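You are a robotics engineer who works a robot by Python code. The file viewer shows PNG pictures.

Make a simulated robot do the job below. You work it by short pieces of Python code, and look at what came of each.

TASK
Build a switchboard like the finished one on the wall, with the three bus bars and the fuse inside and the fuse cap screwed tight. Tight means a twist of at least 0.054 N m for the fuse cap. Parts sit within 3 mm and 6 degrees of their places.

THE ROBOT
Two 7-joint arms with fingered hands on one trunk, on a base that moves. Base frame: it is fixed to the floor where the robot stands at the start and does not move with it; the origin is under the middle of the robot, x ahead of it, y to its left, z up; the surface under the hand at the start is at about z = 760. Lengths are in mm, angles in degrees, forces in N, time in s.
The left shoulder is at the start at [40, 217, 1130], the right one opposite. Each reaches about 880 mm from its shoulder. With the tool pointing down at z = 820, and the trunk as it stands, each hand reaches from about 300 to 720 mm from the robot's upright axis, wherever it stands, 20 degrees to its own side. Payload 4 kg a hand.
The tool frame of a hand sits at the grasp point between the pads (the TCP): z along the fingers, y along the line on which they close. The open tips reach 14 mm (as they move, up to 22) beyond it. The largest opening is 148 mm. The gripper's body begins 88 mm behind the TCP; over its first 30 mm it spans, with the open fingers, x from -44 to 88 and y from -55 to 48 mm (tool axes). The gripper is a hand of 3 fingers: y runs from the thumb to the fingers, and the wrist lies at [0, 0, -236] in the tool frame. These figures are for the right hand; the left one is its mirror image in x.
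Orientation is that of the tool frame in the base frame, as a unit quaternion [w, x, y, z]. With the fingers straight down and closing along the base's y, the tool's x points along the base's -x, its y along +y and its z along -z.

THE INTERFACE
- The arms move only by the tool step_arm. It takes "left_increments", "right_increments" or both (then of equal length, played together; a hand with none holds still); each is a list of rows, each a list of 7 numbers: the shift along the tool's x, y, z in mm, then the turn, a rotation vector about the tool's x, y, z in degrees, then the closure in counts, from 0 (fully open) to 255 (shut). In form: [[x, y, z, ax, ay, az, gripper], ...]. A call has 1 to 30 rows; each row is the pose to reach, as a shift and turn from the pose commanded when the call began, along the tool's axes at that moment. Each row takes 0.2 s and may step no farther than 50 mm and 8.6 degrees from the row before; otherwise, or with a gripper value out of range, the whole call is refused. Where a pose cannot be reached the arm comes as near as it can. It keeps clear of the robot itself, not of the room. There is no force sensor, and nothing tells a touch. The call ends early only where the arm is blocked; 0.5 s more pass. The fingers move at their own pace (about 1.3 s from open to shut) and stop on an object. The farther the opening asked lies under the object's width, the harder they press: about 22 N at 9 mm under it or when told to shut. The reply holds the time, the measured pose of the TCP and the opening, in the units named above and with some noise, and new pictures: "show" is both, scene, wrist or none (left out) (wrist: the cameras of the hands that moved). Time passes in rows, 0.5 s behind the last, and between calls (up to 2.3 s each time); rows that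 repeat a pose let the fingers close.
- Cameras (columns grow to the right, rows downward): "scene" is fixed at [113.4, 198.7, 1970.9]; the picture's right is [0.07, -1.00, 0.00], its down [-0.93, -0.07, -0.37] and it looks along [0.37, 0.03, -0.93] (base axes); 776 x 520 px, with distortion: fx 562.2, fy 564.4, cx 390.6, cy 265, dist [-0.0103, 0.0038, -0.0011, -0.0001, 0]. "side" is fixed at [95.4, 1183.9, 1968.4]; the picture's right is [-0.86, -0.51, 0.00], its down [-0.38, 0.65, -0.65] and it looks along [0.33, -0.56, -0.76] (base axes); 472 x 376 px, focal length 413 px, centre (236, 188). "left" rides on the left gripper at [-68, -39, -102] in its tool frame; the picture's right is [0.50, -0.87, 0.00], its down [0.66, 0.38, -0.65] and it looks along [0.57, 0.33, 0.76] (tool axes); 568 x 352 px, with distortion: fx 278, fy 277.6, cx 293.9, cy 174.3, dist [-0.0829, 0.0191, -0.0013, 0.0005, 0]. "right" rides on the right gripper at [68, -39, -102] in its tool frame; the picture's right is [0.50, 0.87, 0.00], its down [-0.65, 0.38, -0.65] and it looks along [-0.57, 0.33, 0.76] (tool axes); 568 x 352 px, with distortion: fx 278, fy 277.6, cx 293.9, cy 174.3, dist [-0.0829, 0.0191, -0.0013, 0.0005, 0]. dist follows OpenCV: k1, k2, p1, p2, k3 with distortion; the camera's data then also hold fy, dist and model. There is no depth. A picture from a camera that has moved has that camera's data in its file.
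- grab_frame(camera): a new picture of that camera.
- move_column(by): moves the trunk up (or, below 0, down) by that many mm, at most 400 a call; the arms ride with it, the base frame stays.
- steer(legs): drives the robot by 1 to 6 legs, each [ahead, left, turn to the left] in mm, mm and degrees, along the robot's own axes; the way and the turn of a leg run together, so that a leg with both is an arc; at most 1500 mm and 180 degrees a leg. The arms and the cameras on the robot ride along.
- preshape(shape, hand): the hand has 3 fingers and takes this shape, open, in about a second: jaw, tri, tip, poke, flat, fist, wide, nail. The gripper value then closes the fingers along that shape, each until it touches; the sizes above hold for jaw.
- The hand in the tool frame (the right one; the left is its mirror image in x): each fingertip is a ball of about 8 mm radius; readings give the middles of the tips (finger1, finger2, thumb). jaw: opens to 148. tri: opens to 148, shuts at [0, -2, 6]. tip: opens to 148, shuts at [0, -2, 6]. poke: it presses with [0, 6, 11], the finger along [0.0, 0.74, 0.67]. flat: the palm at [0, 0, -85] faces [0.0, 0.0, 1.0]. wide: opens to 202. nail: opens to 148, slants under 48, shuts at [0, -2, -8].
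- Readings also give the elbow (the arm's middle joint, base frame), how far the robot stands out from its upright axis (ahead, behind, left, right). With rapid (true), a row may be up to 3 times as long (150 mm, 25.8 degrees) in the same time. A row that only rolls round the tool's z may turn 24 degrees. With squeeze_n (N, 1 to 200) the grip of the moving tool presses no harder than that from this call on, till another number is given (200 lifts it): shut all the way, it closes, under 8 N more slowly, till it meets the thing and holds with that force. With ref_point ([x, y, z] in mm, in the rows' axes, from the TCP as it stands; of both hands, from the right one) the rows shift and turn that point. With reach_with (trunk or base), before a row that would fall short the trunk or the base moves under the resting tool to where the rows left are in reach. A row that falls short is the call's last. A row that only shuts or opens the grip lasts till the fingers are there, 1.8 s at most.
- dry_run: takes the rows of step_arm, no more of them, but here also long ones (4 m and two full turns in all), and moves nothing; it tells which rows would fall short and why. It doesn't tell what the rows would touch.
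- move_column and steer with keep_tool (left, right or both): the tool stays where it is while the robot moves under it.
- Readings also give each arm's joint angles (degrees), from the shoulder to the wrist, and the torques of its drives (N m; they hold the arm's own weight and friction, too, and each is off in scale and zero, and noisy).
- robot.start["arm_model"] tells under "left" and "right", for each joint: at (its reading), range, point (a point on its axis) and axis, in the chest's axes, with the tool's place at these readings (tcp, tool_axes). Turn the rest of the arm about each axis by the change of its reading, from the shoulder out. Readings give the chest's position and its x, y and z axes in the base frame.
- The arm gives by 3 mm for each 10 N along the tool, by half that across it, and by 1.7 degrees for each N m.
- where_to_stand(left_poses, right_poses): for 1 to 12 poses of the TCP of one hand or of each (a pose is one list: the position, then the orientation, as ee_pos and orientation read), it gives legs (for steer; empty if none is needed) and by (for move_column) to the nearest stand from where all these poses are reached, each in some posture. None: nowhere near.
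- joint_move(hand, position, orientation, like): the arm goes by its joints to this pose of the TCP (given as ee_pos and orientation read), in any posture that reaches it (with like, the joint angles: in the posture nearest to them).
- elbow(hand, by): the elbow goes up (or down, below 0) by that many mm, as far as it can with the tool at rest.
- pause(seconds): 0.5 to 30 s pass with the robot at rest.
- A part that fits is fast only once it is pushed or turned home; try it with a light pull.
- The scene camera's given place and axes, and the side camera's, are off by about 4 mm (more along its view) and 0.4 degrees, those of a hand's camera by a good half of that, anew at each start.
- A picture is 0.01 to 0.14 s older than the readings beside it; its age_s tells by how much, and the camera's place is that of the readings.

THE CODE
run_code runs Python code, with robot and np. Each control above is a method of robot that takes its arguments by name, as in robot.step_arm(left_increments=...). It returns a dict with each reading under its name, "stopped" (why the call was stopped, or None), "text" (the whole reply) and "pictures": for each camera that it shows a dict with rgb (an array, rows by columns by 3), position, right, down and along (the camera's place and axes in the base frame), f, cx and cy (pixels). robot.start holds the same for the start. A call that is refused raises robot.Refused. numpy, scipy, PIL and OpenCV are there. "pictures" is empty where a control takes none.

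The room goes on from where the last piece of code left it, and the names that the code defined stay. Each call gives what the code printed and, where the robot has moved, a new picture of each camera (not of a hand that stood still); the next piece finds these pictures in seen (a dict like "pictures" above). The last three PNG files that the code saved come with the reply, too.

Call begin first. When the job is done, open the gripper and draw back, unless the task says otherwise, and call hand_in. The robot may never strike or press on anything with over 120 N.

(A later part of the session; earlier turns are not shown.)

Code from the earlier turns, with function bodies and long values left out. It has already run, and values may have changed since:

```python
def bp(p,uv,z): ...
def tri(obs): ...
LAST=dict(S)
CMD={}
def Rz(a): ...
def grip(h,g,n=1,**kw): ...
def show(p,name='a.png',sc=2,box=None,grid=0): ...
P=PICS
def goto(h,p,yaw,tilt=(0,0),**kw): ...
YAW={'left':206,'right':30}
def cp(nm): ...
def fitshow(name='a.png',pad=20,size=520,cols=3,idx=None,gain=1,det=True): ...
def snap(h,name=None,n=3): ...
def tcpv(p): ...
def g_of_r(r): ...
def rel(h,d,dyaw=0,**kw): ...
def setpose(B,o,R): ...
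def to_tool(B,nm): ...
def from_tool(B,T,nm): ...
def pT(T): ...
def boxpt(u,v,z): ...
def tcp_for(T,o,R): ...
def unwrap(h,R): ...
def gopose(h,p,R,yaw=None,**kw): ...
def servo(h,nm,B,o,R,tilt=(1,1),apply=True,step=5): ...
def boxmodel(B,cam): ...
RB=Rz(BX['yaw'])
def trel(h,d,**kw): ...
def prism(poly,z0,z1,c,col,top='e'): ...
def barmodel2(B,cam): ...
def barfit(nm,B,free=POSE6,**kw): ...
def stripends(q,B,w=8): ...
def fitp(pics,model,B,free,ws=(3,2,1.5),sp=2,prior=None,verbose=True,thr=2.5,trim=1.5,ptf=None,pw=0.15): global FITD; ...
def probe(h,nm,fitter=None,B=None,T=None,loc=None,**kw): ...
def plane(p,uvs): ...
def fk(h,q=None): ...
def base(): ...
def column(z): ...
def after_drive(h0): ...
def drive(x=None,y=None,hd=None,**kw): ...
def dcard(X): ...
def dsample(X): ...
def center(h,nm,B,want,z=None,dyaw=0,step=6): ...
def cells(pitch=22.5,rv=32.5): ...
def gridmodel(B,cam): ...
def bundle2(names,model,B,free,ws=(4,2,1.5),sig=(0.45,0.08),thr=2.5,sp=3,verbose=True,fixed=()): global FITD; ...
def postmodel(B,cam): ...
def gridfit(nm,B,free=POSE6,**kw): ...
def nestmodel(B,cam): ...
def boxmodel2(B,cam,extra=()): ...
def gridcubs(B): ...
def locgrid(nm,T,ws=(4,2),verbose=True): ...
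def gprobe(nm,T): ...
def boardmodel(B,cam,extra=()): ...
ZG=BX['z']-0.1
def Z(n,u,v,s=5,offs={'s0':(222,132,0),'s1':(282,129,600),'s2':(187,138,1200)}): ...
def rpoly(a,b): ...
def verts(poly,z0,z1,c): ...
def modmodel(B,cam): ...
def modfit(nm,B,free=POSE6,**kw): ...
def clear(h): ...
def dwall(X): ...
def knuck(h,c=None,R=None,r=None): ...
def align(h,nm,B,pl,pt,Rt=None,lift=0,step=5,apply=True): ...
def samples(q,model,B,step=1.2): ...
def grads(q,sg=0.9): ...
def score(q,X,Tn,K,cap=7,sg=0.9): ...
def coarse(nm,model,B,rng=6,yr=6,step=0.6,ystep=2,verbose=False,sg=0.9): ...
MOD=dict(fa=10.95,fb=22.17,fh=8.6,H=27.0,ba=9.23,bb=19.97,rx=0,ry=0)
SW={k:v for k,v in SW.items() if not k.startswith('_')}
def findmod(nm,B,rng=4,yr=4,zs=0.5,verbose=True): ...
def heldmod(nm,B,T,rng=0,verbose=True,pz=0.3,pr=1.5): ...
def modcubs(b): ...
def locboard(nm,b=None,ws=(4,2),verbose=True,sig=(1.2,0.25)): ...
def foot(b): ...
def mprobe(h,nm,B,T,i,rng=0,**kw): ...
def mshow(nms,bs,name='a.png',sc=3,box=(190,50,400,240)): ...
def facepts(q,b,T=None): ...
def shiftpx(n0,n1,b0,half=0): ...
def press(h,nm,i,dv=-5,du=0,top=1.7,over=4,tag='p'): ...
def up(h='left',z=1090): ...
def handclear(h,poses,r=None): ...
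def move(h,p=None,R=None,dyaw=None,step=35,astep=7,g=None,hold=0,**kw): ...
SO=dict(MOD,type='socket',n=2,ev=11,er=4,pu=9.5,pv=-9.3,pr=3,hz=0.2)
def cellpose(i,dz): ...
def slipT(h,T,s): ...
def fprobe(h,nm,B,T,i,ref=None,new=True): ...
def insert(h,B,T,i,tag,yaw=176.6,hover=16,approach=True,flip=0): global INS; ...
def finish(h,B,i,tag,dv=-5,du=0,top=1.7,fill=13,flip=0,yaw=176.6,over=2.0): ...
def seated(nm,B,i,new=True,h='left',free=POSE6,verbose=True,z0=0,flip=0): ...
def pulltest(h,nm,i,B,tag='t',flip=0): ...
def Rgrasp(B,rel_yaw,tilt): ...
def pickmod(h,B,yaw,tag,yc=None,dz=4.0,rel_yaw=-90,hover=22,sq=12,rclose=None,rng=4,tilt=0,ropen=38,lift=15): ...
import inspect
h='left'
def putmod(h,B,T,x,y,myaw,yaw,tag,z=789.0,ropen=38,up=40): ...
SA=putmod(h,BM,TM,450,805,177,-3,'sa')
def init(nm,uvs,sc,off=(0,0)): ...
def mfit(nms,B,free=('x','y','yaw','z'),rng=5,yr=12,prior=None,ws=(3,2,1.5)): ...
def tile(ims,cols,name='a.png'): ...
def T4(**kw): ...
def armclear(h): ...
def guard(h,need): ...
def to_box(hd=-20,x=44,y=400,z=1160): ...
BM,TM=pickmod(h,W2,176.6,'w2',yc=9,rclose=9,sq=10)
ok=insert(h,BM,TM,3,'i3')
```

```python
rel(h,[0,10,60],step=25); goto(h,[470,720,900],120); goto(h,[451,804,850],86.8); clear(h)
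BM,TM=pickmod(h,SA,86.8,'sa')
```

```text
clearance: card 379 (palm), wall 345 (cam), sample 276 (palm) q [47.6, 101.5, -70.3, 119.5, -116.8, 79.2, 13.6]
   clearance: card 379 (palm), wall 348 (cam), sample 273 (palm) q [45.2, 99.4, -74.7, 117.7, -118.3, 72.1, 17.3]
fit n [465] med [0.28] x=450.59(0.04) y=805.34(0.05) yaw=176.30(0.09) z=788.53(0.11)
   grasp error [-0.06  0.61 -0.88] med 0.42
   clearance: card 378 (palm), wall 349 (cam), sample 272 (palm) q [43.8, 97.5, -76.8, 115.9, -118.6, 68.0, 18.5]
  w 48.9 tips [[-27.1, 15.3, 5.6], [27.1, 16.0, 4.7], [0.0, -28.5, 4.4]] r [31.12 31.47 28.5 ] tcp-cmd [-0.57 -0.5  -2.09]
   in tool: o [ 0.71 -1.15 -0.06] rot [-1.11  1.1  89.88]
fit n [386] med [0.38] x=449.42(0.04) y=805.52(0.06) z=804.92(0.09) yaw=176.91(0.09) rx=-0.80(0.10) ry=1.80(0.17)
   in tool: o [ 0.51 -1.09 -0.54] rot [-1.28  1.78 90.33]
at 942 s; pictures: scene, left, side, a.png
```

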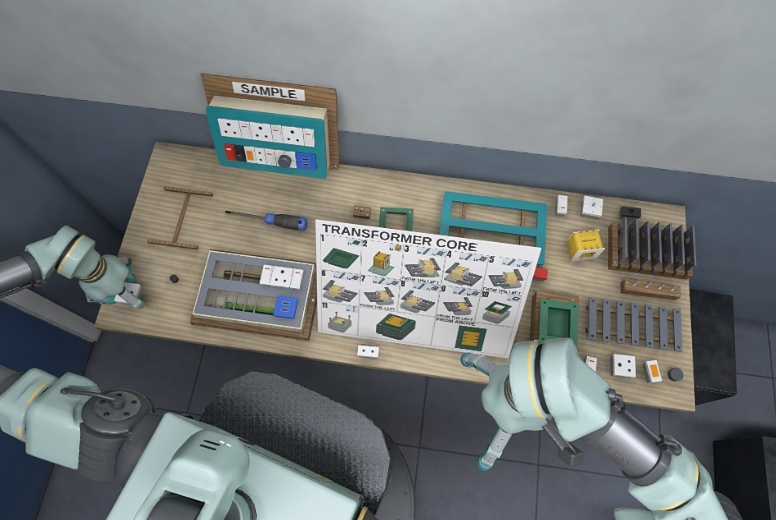

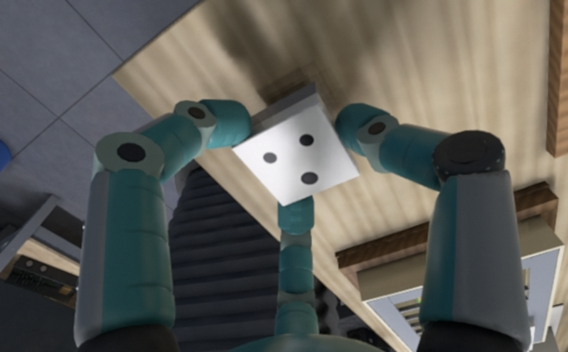

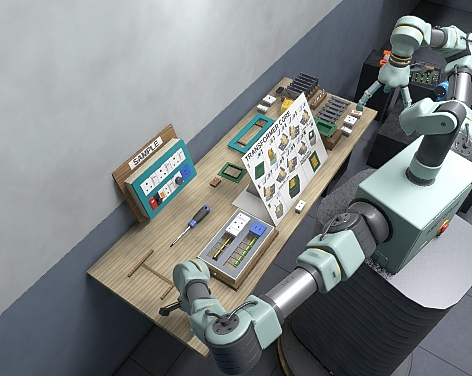

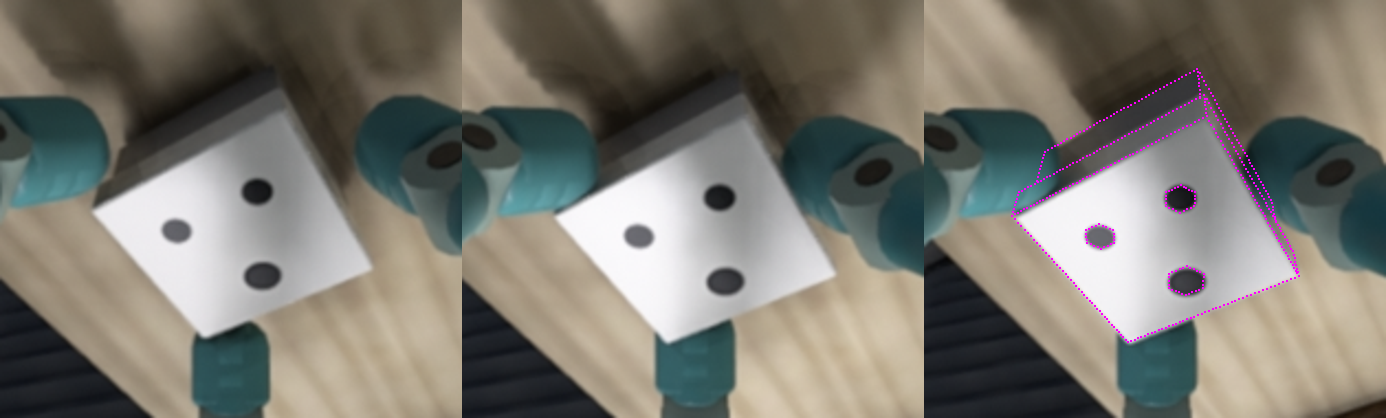

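```python
rel(h,[0,0,85],step=25); goto(h,[490,640,900],150); goto(h,[512,560,900],176.6)
snap(h,'x'); BM,TM=heldmod('x',BM,TM,rng=1.5,pz=1,pr=2)
ok=insert(h,BM,TM,2,'i2'); print(ok)
```

```text
fit n [393] med [0.22] x=514.33(0.05) y=560.73(0.05) z=896.62(0.10) yaw=-92.71(0.09) rx=-0.46(0.10) ry=0.64(0.14)
   in tool: o [ 0.29 -0.79 -0.5 ] rot [-0.47  0.73 90.7 ]
   clearance: card 111 (palm), wall 275 (palm), sample 169 (palm) q [53.7, 55.6, -56.2, 120.4, -151.0, 126.2, 117.5]
fit n [392] med [0.18] x=515.34(0.04) y=536.08(0.04) z=847.28(0.08) yaw=-93.35(0.08) rx=-0.39(0.09) ry=0.29(0.13)
   in tool: o [ 0.34 -0.59 -0.51] rot [-0.85  0.82 90.59]
i2a vis-cmd [ 0.65  1.72 -1.64] foot [ 0.73  1.6  14.36] yaw 0.1 rx -0.3 ry 0.2 slip px [0. 0.] cc 1.00
   servo: err (box axes) [0.84 1.76 9.87] rot to go [ 0.34 -0.23 -0.06]
i2b vis-cmd [ 0.88  2.19 -1.42] foot [0.4  0.33 4.7 ] yaw 0.1 rx -0.3 ry -0.3 slip px [-0.08  0.08] cc 0.95
i2c vis-cmd [ 0.83  1.13 -0.97] foot [ 0.22 -0.93  1.96] yaw 0.1 rx -0.4 ry -0.3 slip px [-0.42  0.5 ] cc 0.95
i2c vis-cmd [ 1.29  1.32 -1.95] foot [0.52 0.05 0.61] yaw 0.0 rx -0.3 ry -0.3 slip px [-0.42  0.58] cc 0.95
i2c vis-cmd [ 1.67  1.37 -2.65] foot [ 0.06 -0.15  0.61] yaw 0.1 rx -0.4 ry -0.3 slip px [ 0.16 -0.08] cc 0.95
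i2d0 vis-cmd [ 1.05  1.23 -1.45] foot [-0.51 -0.2  -0.69] yaw 0.1 rx -0.4 ry -0.3 slip px [0. 0.] cc 0.94
i2d1 vis-cmd [ 1.34  1.74 -1.27] foot [ 0.12  0.45 -2.51] yaw 0.1 rx -0.3 ry -0.2 slip px [-0.08  0.  ] cc 0.95
resistance at foot -2.506426713817291
False
at 959 s; pictures: scene, left, side, a.png
```

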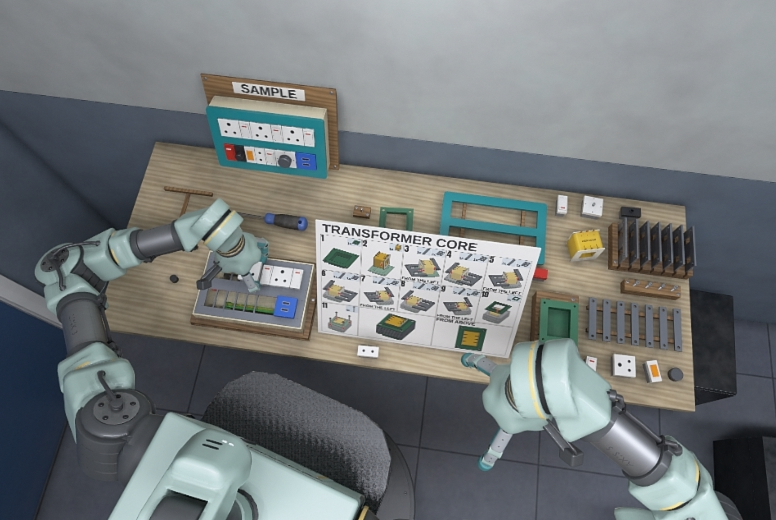

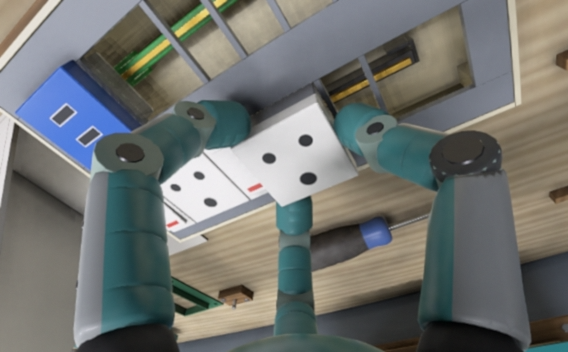

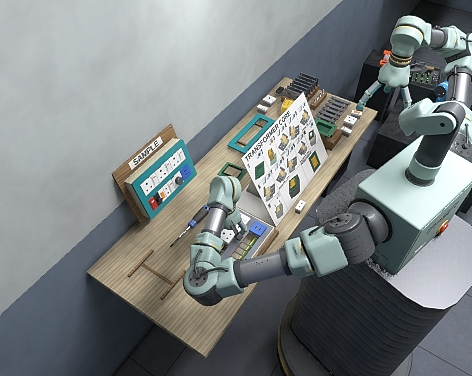

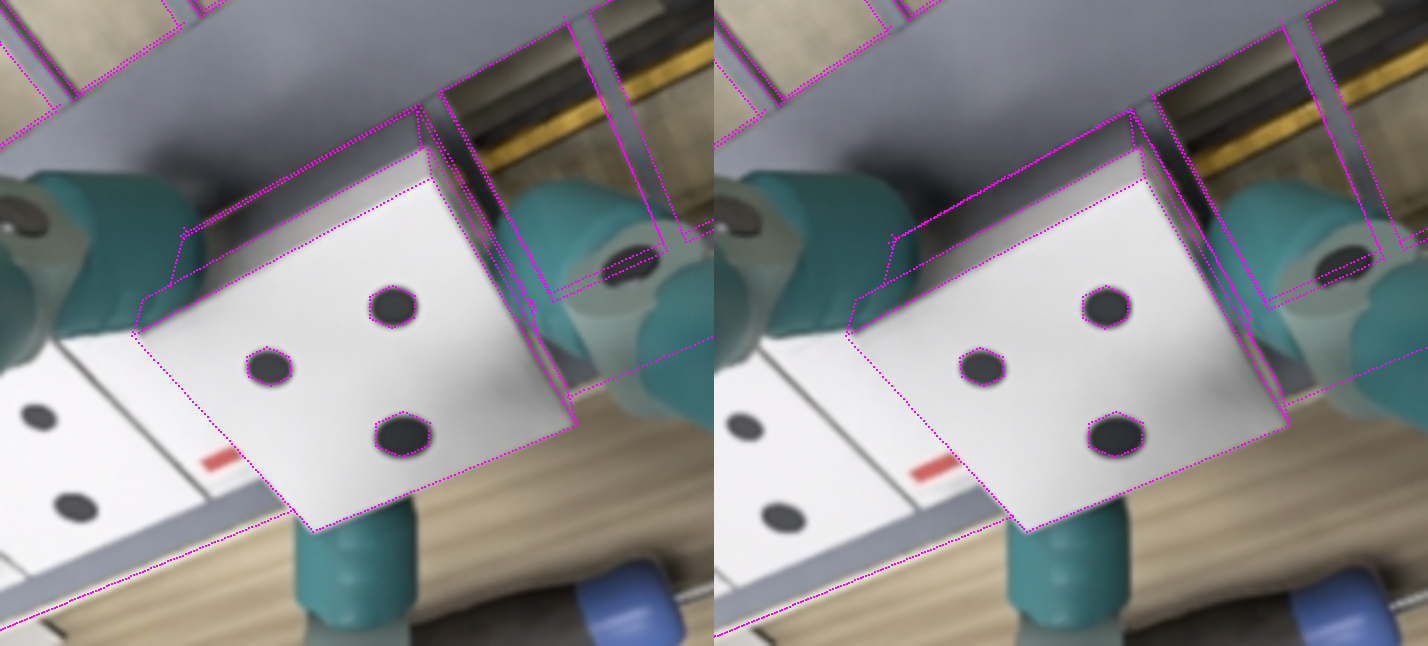

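```python
def feed(h,i,tag,steps=(4,4,2),d0z=None):
    B,T,ref,e=INS['B'],INS['T'],INS['ref'],INS['e']; s0=None; ok=True
    if d0z is not None: INS['d0'][2]=d0z
    for k,dz in enumerate(steps):
        rel(h,-RB@np.array([e[0]*0.6,e[1]*0.6,dz]),step=1.5); b,e,d,s=fprobe(h,tag+'g%d'%k,B,T,i,ref)
        if (s0 is not None and np.abs(s-s0).max()>2) or d[2]-INS['d0'][2]>1.5: ok=e[2]<-9; print('resistance at foot',e[2]); break
        s0=s
    INS.update(last=tag+'g%d'%k,e=e,d=d); return ok
src=inspect.getsource(insert).replace("b,e,d,s=fprobe(h,tag+'b',B,T,i,ref)","b,e,d,s=fprobe(h,tag+'b',B,T,i,ref); dd=[d]").replace("if np.abs(e[:2]).max()<0.3: break","dd.append(d)\n        if np.abs(e[:2]).max()<0.3: break").replace("d0=d; s0=s","d0=np.median(dd,0); s0=s").replace("d[2]-d0[2]>1.3","d[2]-d0[2]>1.5")
exec(src); INSERT_SRC=src
ok=feed(h,2,'i2',d0z=-1.4); print(ok)
if ok:
    finish(h,INS['B'],2,'i2',dv=0,top=0,fill=10,over=3); pulltest(h,'i2f',2,INS['B'])
```

```text
i2g0 vis-cmd [ 1.57  1.78 -1.64] foot [ 0.36  0.22 -6.87] yaw 0.0 rx -0.4 ry -0.2 slip px [-0.17  0.17] cc 0.94
i2g1 vis-cmd [ 1.35  1.64 -0.84] foot [  0.05  -0.08 -10.07] yaw 0.0 rx -0.5 ry -0.2 slip px [-0.42  0.25] cc 0.90
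i2g2 vis-cmd [ 1.49  1.57 -0.98] foot [  0.21  -0.1  -12.21] yaw 0.1 rx -0.5 ry -0.2 slip px [-0.5   0.33] cc 0.88
True
i2e cell 2 offset [-0.07  0.38  0.37] yaw 0.1 rx -0.8 ry 0.8 med 0.17 n 310
   press: hover 2.95 pressed at 0.89 (asked -4.0) tips z [6.1, 6.0, 6.3]
i2f cell 2 offset [0.23 0.48 0.45] yaw 0.1 rx -0.8 ry 0.9 med 0.20 n 310
   pull: module moved against the grid by [ 0.07 -0.08  0.03]  box rose by 0.6
at 996 s; pictures: scene, left, side, b.png
```

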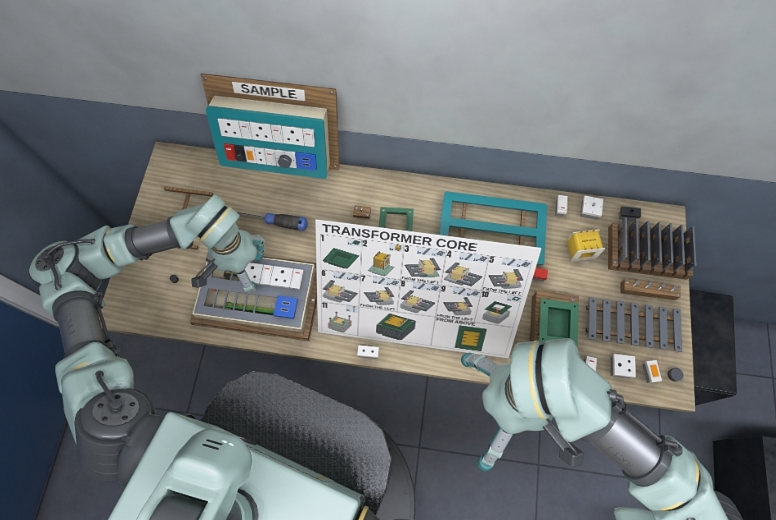

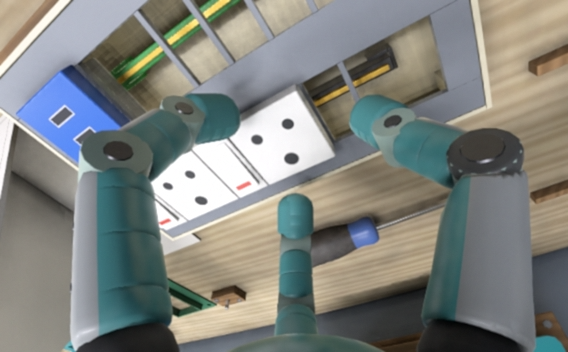

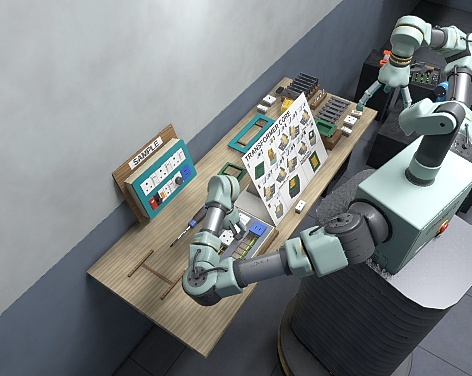

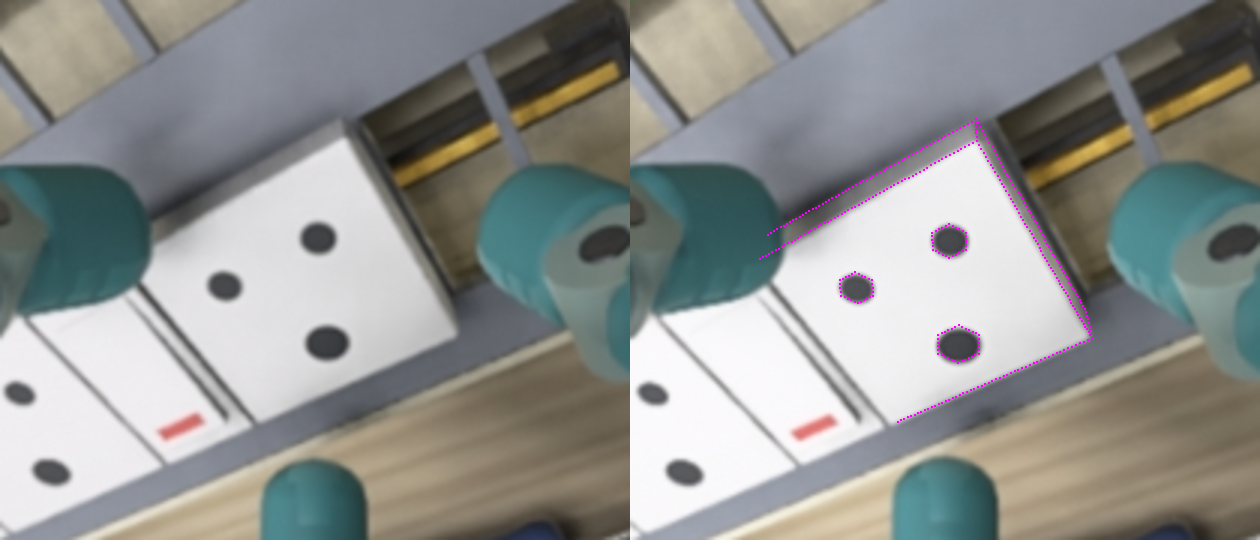

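```python
def to_right(x,y,hd,z,yaw=None):
    h='left'; dz=z-LAST['chest position'][2]
    if CMD[h][0][2]<900: rel(h,[0,10,900-CMD[h][0][2]],step=25)
    goto(h,[510,580,1105-dz],YAW[h] if yaw is None else yaw); column(z)
    if CMD[h][0][2]<1090: rel(h,[0,0,1100-CMD[h][0][2]])
    clear(h); drive(x,y,hd); clear(h); print(CMD[h][0],YAW[h])
to_right(-60,-190,-38,1260)
goto(h,[400,-160,1000],170); clear(h); guard(h,40)
goto(h,[350,-190,900],176); clear(h); snap(h,'f1'); guard(h,30)
goto(h,[350,-290,900],176); clear(h); snap(h,'f2')
tile([show(P[n],None,1.7) for n in ('f1','f2')],2)
```

```text
clearance: card 211 (palm), wall 281 (palm), sample 249 (palm) q [80.2, 63.9, -61.7, 121.5, -136.9, 139.5, 109.5]
base [ -54.4 -183.7  -38. ] edge gap 359.7908
   clearance: card 146 (elbow), wall 284 (elbow), sample 373 (elbow) q [80.4, 63.8, -61.8, 121.4, -136.9, 139.6, 109.4]
[ 457.4 -168.7 1095.9] 157.739756125336
   clearance: card 97 (elbow), wall 301 (elbow), sample 355 (elbow) q [58.2, 64.5, -55.6, 135.4, -142.1, 128.6, 137.7]
   clearance: card 54 (elbow), wall 313 (elbow), sample 369 (elbow) q [44.3, 55.4, -61.8, 136.2, -157.5, 122.8, 153.5]
   clearance: card 27 (elbow), wall 291 (elbow), sample 432 (elbow) q [53.5, 39.0, -67.6, 124.1, -161.4, 129.3, 153.8]
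at 1012 s; pictures: scene, right, left, side, a.png
```

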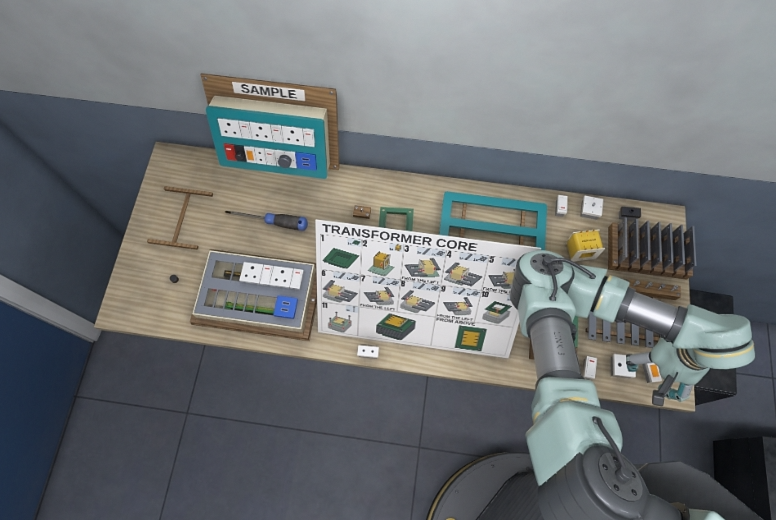

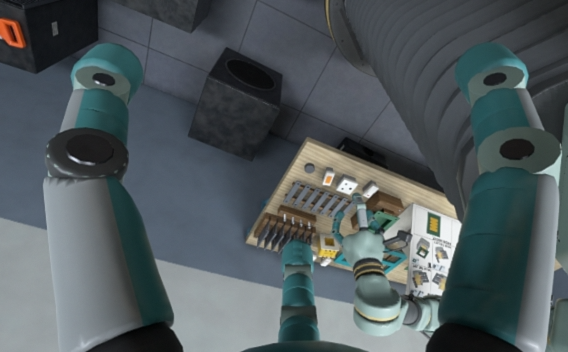

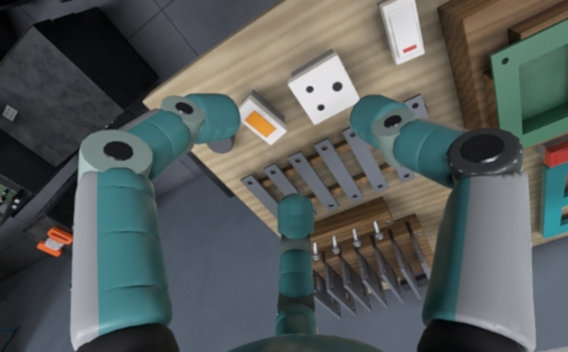

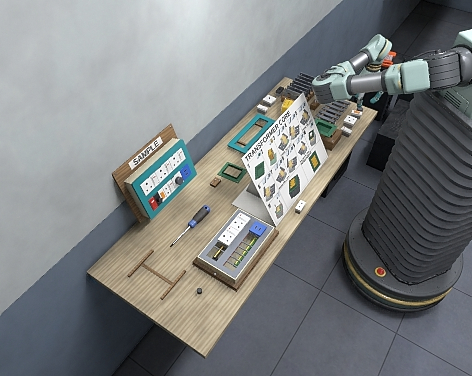

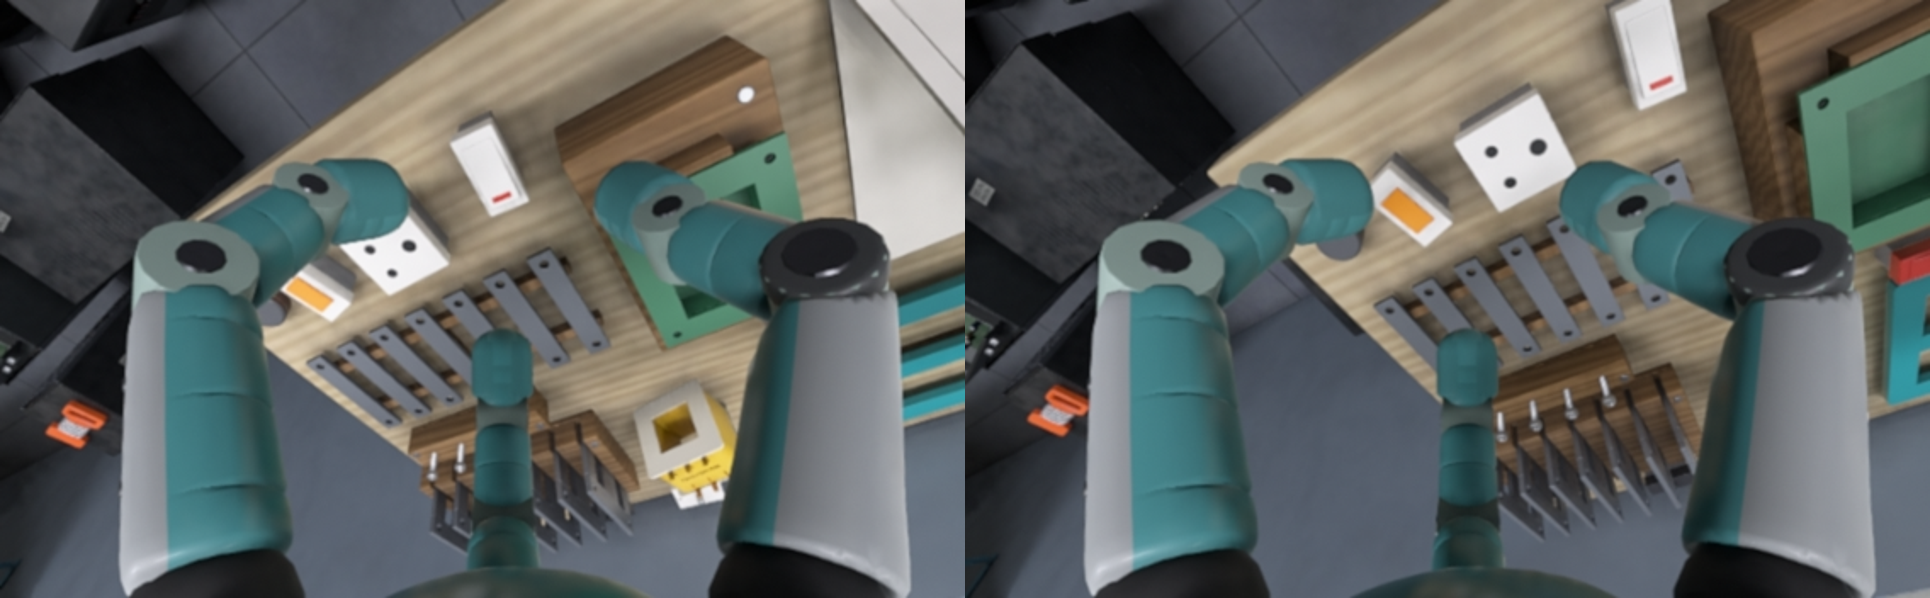

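```python
p=P['rr0']; print([np.round(bp(p,np.array(uv)/2.5,0)) for uv in ((75,178),(45,55),(105,490))])
print(init('f1',[(452,142),(494,122),(528,198),(490,216)],1.7)[:2],init('f2',[(1455,142),(1531,98),(1576,168),(1500,210)],1.7,(965,0))[:2],init('f2',[(1368,190),(1398,165),(1452,220),(1425,246)],1.7,(965,0))[:2])
print(bp(cp('f2'),(np.array((1340,245))-(965,0))/1.7,778))
rel(h,[0,0,60]); drive(-190,-190,None); clear(h); print(CMD[h][0])
```

```text
[array([-1084.,  -960.,     0.]), array([-1068.,  -717.,     0.]), array([-1301., -1981.,     0.])]
(array([ 368.35, -205.19,  789.5 ]), np.float64(81.59203154711157)) (array([ 376.91, -278.03,  789.5 ]), np.float64(87.0944719372333)) (array([ 370.54, -336.2 ,  789.5 ]), np.float64(95.30490124957039))
[ 371.64 -391.02  778.  ]
base [-188.8 -198.5  -37.7] edge gap 493.06600000000003
   clearance: card 146 (elbow), wall 407 (elbow), sample 531 (elbow) q [61.2, 39.1, -65.7, 127.8, -156.6, 136.4, 153.9]
[ 214.3 -294.7  961.9]
at 1015 s; pictures: scene, right, left, side
```

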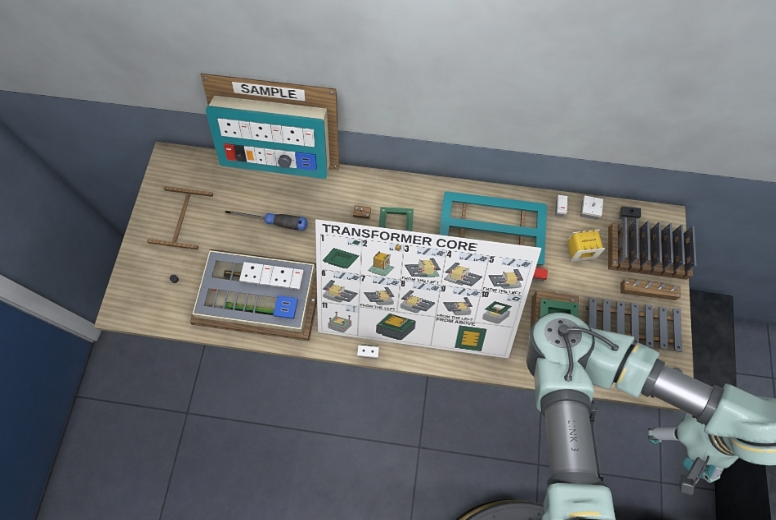

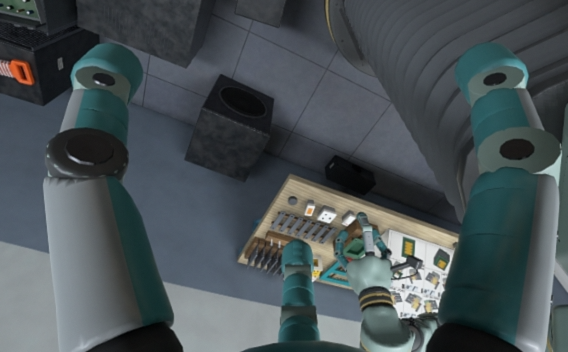

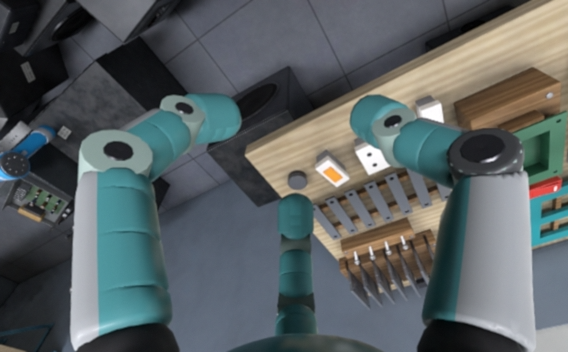

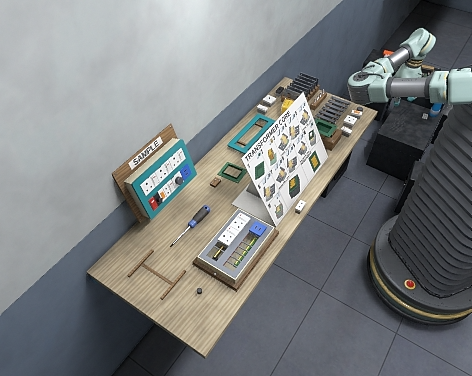

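```python
W1=mfit(['f1','f2'],dict(SW,x=368.4,y=-205,yaw=-98)); i1=fitshow(None,size=330,cols=4)
SB=mfit(['f2','f1','r0','r1'],dict(SO,x=377,y=-278,yaw=-3)); i2=fitshow(None,size=330,cols=4)
LP=mfit(['f2','r0','r1'],dict(MOD,type='lamp',n=1,pu=7,pv=12.5,hz=2,x=370.5,y=-336,yaw=-80),free=('x','y','yaw','z','pu','pv','hz')); i3=fitshow(None,size=330,cols=4)
tile([i1,i2,i3],1)
f1=cp('f1'); f2=cp('f2'); r0=cp('r0')
print('block foot',bp(f1,np.array((557,130))/1.7,762),bp(f2,(np.array((1709,14))-(965,0))/1.7,762),bp(r0,np.array((708,150))/2.5,762),bp(r0,np.array((930,380))/2.5,762))
print('top corner',tri([(f1,np.array((566,172))/1.7),(f2,(np.array((1750,38))-(965,0))/1.7)]))
print('green corner',tri([(r0,np.array((897,394))/2.5),(f2,(np.array((1799,93))-(965,0))/1.7)]))
print('I-lam near end',tri([(f1,np.array((541,252))/1.7),(r0,np.array((914,219))/2.5)]))
show(f1,'b.png',4,(230,0,480,220))
```

```text
fit n [175, 175] med [0.2, 0.19] x=368.37(0.07) y=-205.77(0.03) yaw=-98.71(0.13) z=789.65(0.13)
fit n [288, 156, 238, 293] med [0.16, 0.35, 0.35, 0.26] x=377.59(0.03) y=-277.85(0.03) yaw=-2.54(0.09) z=789.39(0.05)
fit n [224, 221, 224] med [0.2, 0.54, 0.15] x=370.32(0.05) y=-339.62(0.05) yaw=-79.57(0.13) z=788.59(0.09) pu=6.11(0.07) pv=12.37(0.15) hz=2.40(0.20)
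block foot [ 378.59 -171.57  762.  ] [ 377.24 -171.96  762.  ] [ 517.83 -179.02  762.  ] [ 351.08 -161.28  762.  ]
top corner (array([ 379.89, -173.01,  804.23]), [[-1.0, -1.8], [1.0, 2.2]])
green corner (array([ 400.38, -167.26,  821.78]), [[0.3, -0.4], [0.9, -0.3]])
I-lam near end (array([ 432.96, -216.  ,  773.14]), [[-1.1, 0.2], [-1.0, 0.4]])
at 1015 s; pictures: a.png, b.png
```

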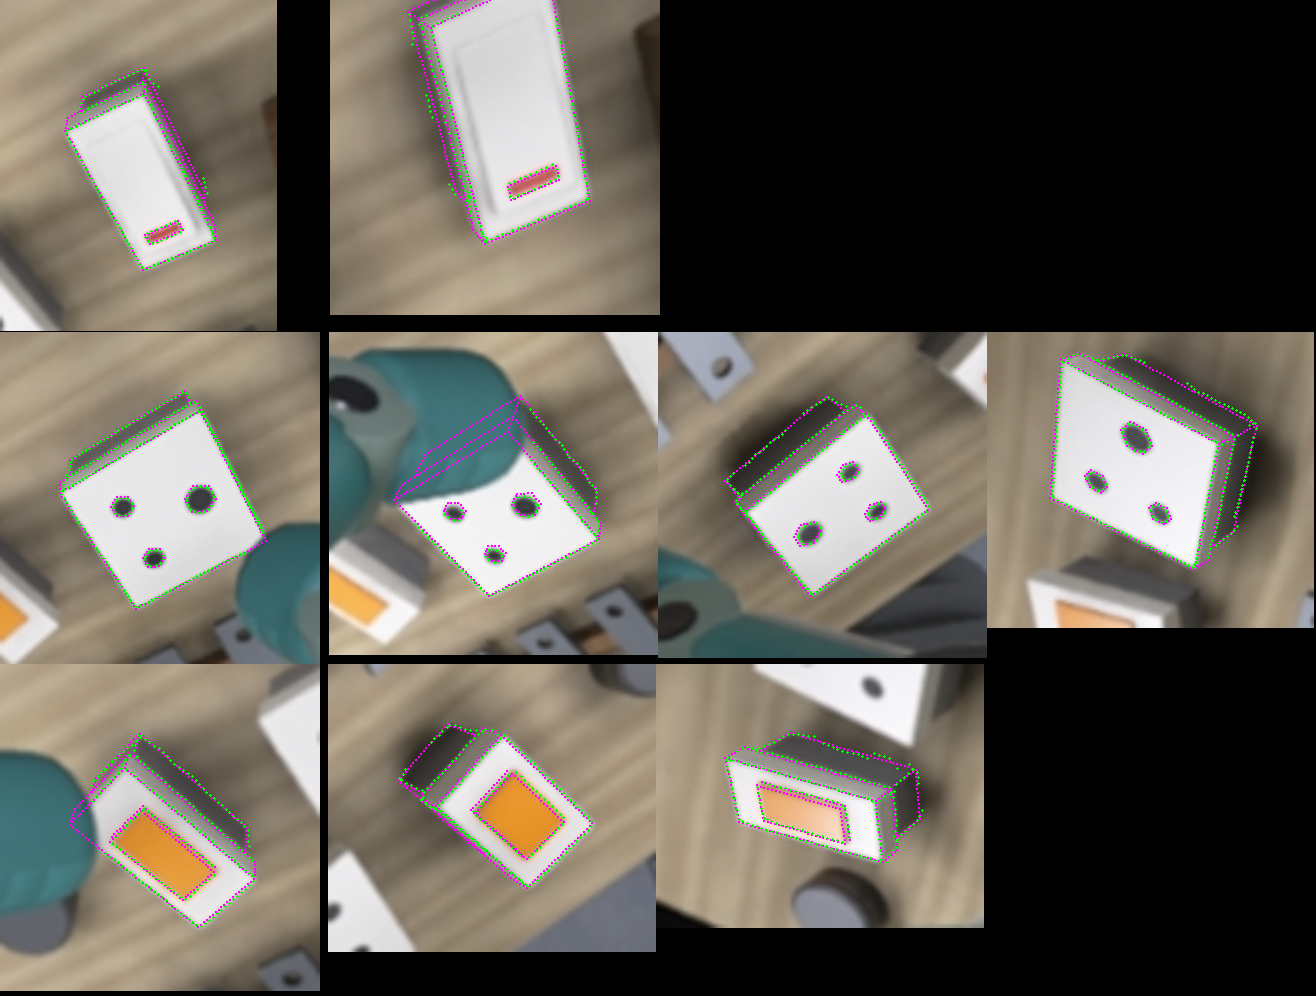

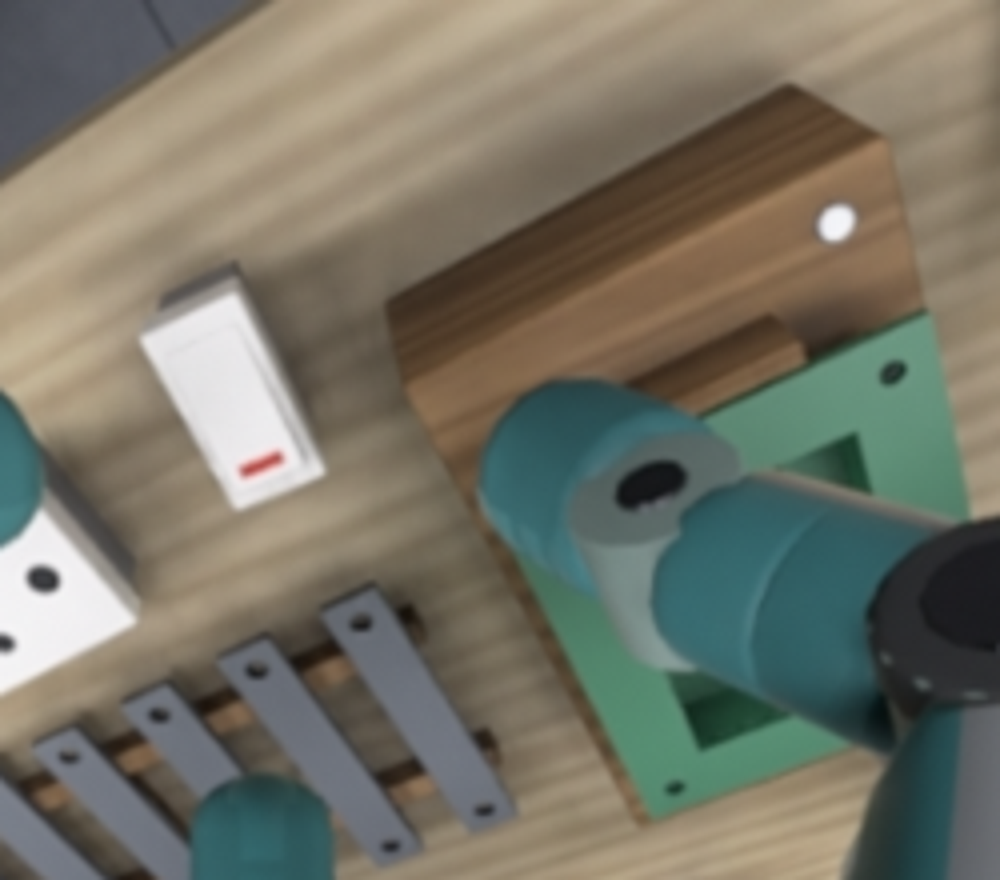

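```python
src=inspect.getsource(pickmod).replace("step=15); clear(h)","step=15); clear(h); guard(h,hover+8)")
exec(src); PICK_SRC=src
goto(h,[360,-210,940],81.3); clear(h); guard(h,40); goto(h,[375,-207,860],81.3); clear(h); guard(h,50)
BM,TM=pickmod(h,W1,81.3,'w1',yc=11.5,rel_yaw=180,rclose=14,ropen=26,sq=10)
```

```text
clearance: card 130 (cam), wall 370 (cam), sample 478 (elbow) q [73.5, 59.6, -83.1, 110.5, -133.2, 104.0, 47.2]
   clearance: card 98 (cam), wall 355 (cam), sample 479 (elbow) q [64.2, 56.9, -83.6, 101.8, -135.1, 93.3, 47.0]
   clearance: card 90 (cam), wall 350 (cam), sample 482 (elbow) q [59.2, 54.5, -83.5, 96.1, -135.8, 87.5, 47.0]
fit n [253] med [0.18] x=368.54(0.09) y=-206.99(0.10) yaw=-98.84(0.14) z=788.29(0.20)
   grasp error [-1.23  0.74  0.12] med 0.17
   clearance: card 91 (cam), wall 349 (cam), sample 486 (elbow) q [57.1, 52.6, -83.4, 92.7, -136.2, 84.9, 47.0]
  w 21.7 tips [[-17.1, 8.1, 5.3], [15.8, 8.3, 5.5], [0.0, -16.4, 5.3]] r [18.92 17.85 16.4 ] tcp-cmd [-0.3   0.67 -1.28]
   in tool: o [-0.   12.43  1.75] rot [  1.04   0.44 179.88]
fit n [160] med [0.19] x=368.26(0.09) y=-206.15(0.10) z=804.72(0.16) yaw=-98.91(0.17) rx=0.99(0.20) ry=0.53(0.17)
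   in tool: o [-0.32 12.57  1.43] rot [  1.02   0.38 179.67]
at 1030 s; pictures: scene, left, side, a.png
```

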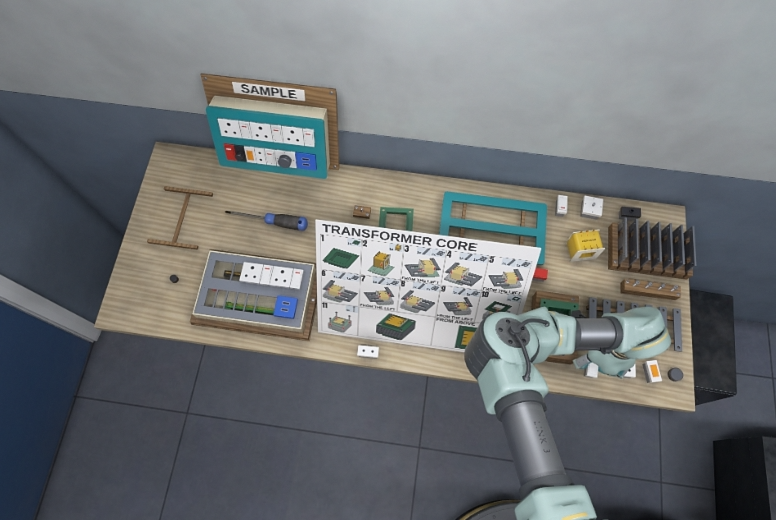

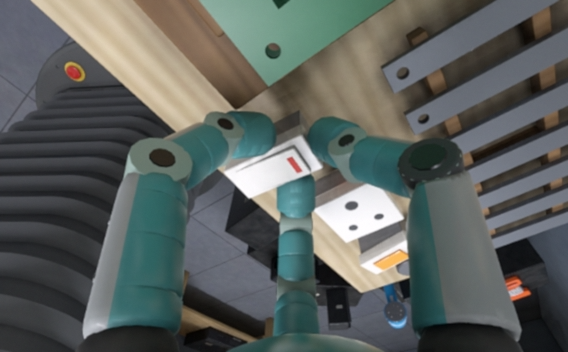

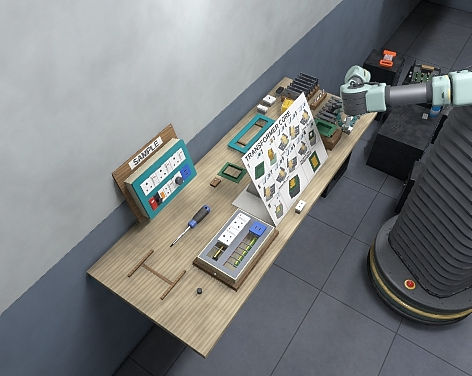

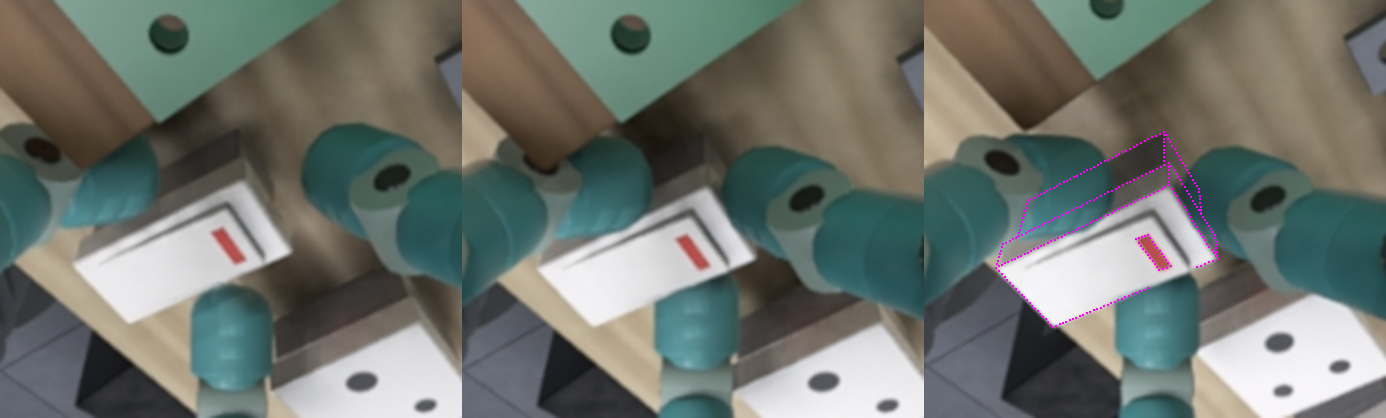

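```python
def travel_pose(yaw=None):
    b=base(); p=np.array([b[0],b[1],0])+Rz(b[2])@np.array([395,335,1100.]); h='left'
    if CMD[h][0][2]<1090: rel(h,[0,0,1100-CMD[h][0][2]])
    goto(h,p,YAW[h] if yaw is None else yaw); clear(h)
rel(h,[-5,0,60],step=20); travel_pose(70); to_box()
goto(h,[470,740,920],86.6); W1=putmod(h,BM,TM,455,800,-93.4,86.6,'w1',ropen=28,up=15)
grip(h,g_of_r(38),2); goto(h,[455,808,840],176.6); clear(h)
BM,TM=pickmod(h,W1,176.6,'w1',yc=8.5,rclose=11.5,sq=10)
```

```text
clearance: card 215 (cam), wall 393 (cam), sample 494 (elbow) q [96.1, 65.3, -81.2, 120.3, -125.3, 126.2, 29.3]
base [ 40.2 401.8 -19.7] edge gap 309.6888
   clearance: card 206 (palm), wall 260 (cam), sample 239 (palm) q [96.1, 65.4, -81.1, 120.5, -125.3, 126.2, 29.3]
[ 524.3  572.1 1103.7] 87.89334238970291
   clearance: card 161 (palm), wall 261 (cam), sample 206 (cam) q [96.3, 65.3, -81.0, 120.4, -125.2, 126.5, 29.2]
   clearance: card 373 (palm), wall 327 (cam), sample 252 (palm) q [73.3, 96.6, -100.8, 115.0, -121.3, 76.6, 15.5]
   held at [455.3 801.1 793.7] rx -1.0 ry 0.6
   servo: err (box axes) [-1.11  0.23  2.72] rot to go [ 1.02 -0.63 -0.1 ]
fit n [242] med [0.3] x=455.14(0.08) y=798.70(0.11) yaw=-93.44(0.16) z=788.88(0.19)
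   clearance: card 383 (palm), wall 351 (palm), sample 274 (palm) q [80.4, 102.8, -97.6, 120.0, -122.6, 88.0, 98.7]
   clearance: card 382 (palm), wall 351 (palm), sample 270 (palm) q [78.7, 101.1, -101.8, 118.6, -122.7, 81.4, 102.1]
fit n [323] med [0.25] x=455.11(0.08) y=799.20(0.07) yaw=-93.14(0.11) z=789.04(0.16)
   grasp error [-0.37 -0.34  0.41] med 0.34
   clearance: card 377 (palm), wall 350 (palm), sample 265 (palm) q [77.4, 99.5, -104.4, 117.8, -123.5, 77.3, 105.6]
  w 37.2 tips [[-28.9, 13.2, 5.5], [26.9, 11.4, 4.9], [-0.2, -15.1, 3.2]] r [31.77 29.22 15.1 ] tcp-cmd [ 1.51 -0.67 -2.31]
   in tool: o [-0.89  3.3   1.79] rot [ 0.71  2.52 91.51]
fit n [227] med [0.22] x=454.44(0.08) y=803.13(0.07) z=805.20(0.16) yaw=-91.23(0.12) rx=0.71(0.15) ry=2.99(0.15)
   in tool: o [-0.94  3.38  1.48] rot [ 0.7   2.67 91.88]
at 1070 s; pictures: scene, right, left, side, a.png
```

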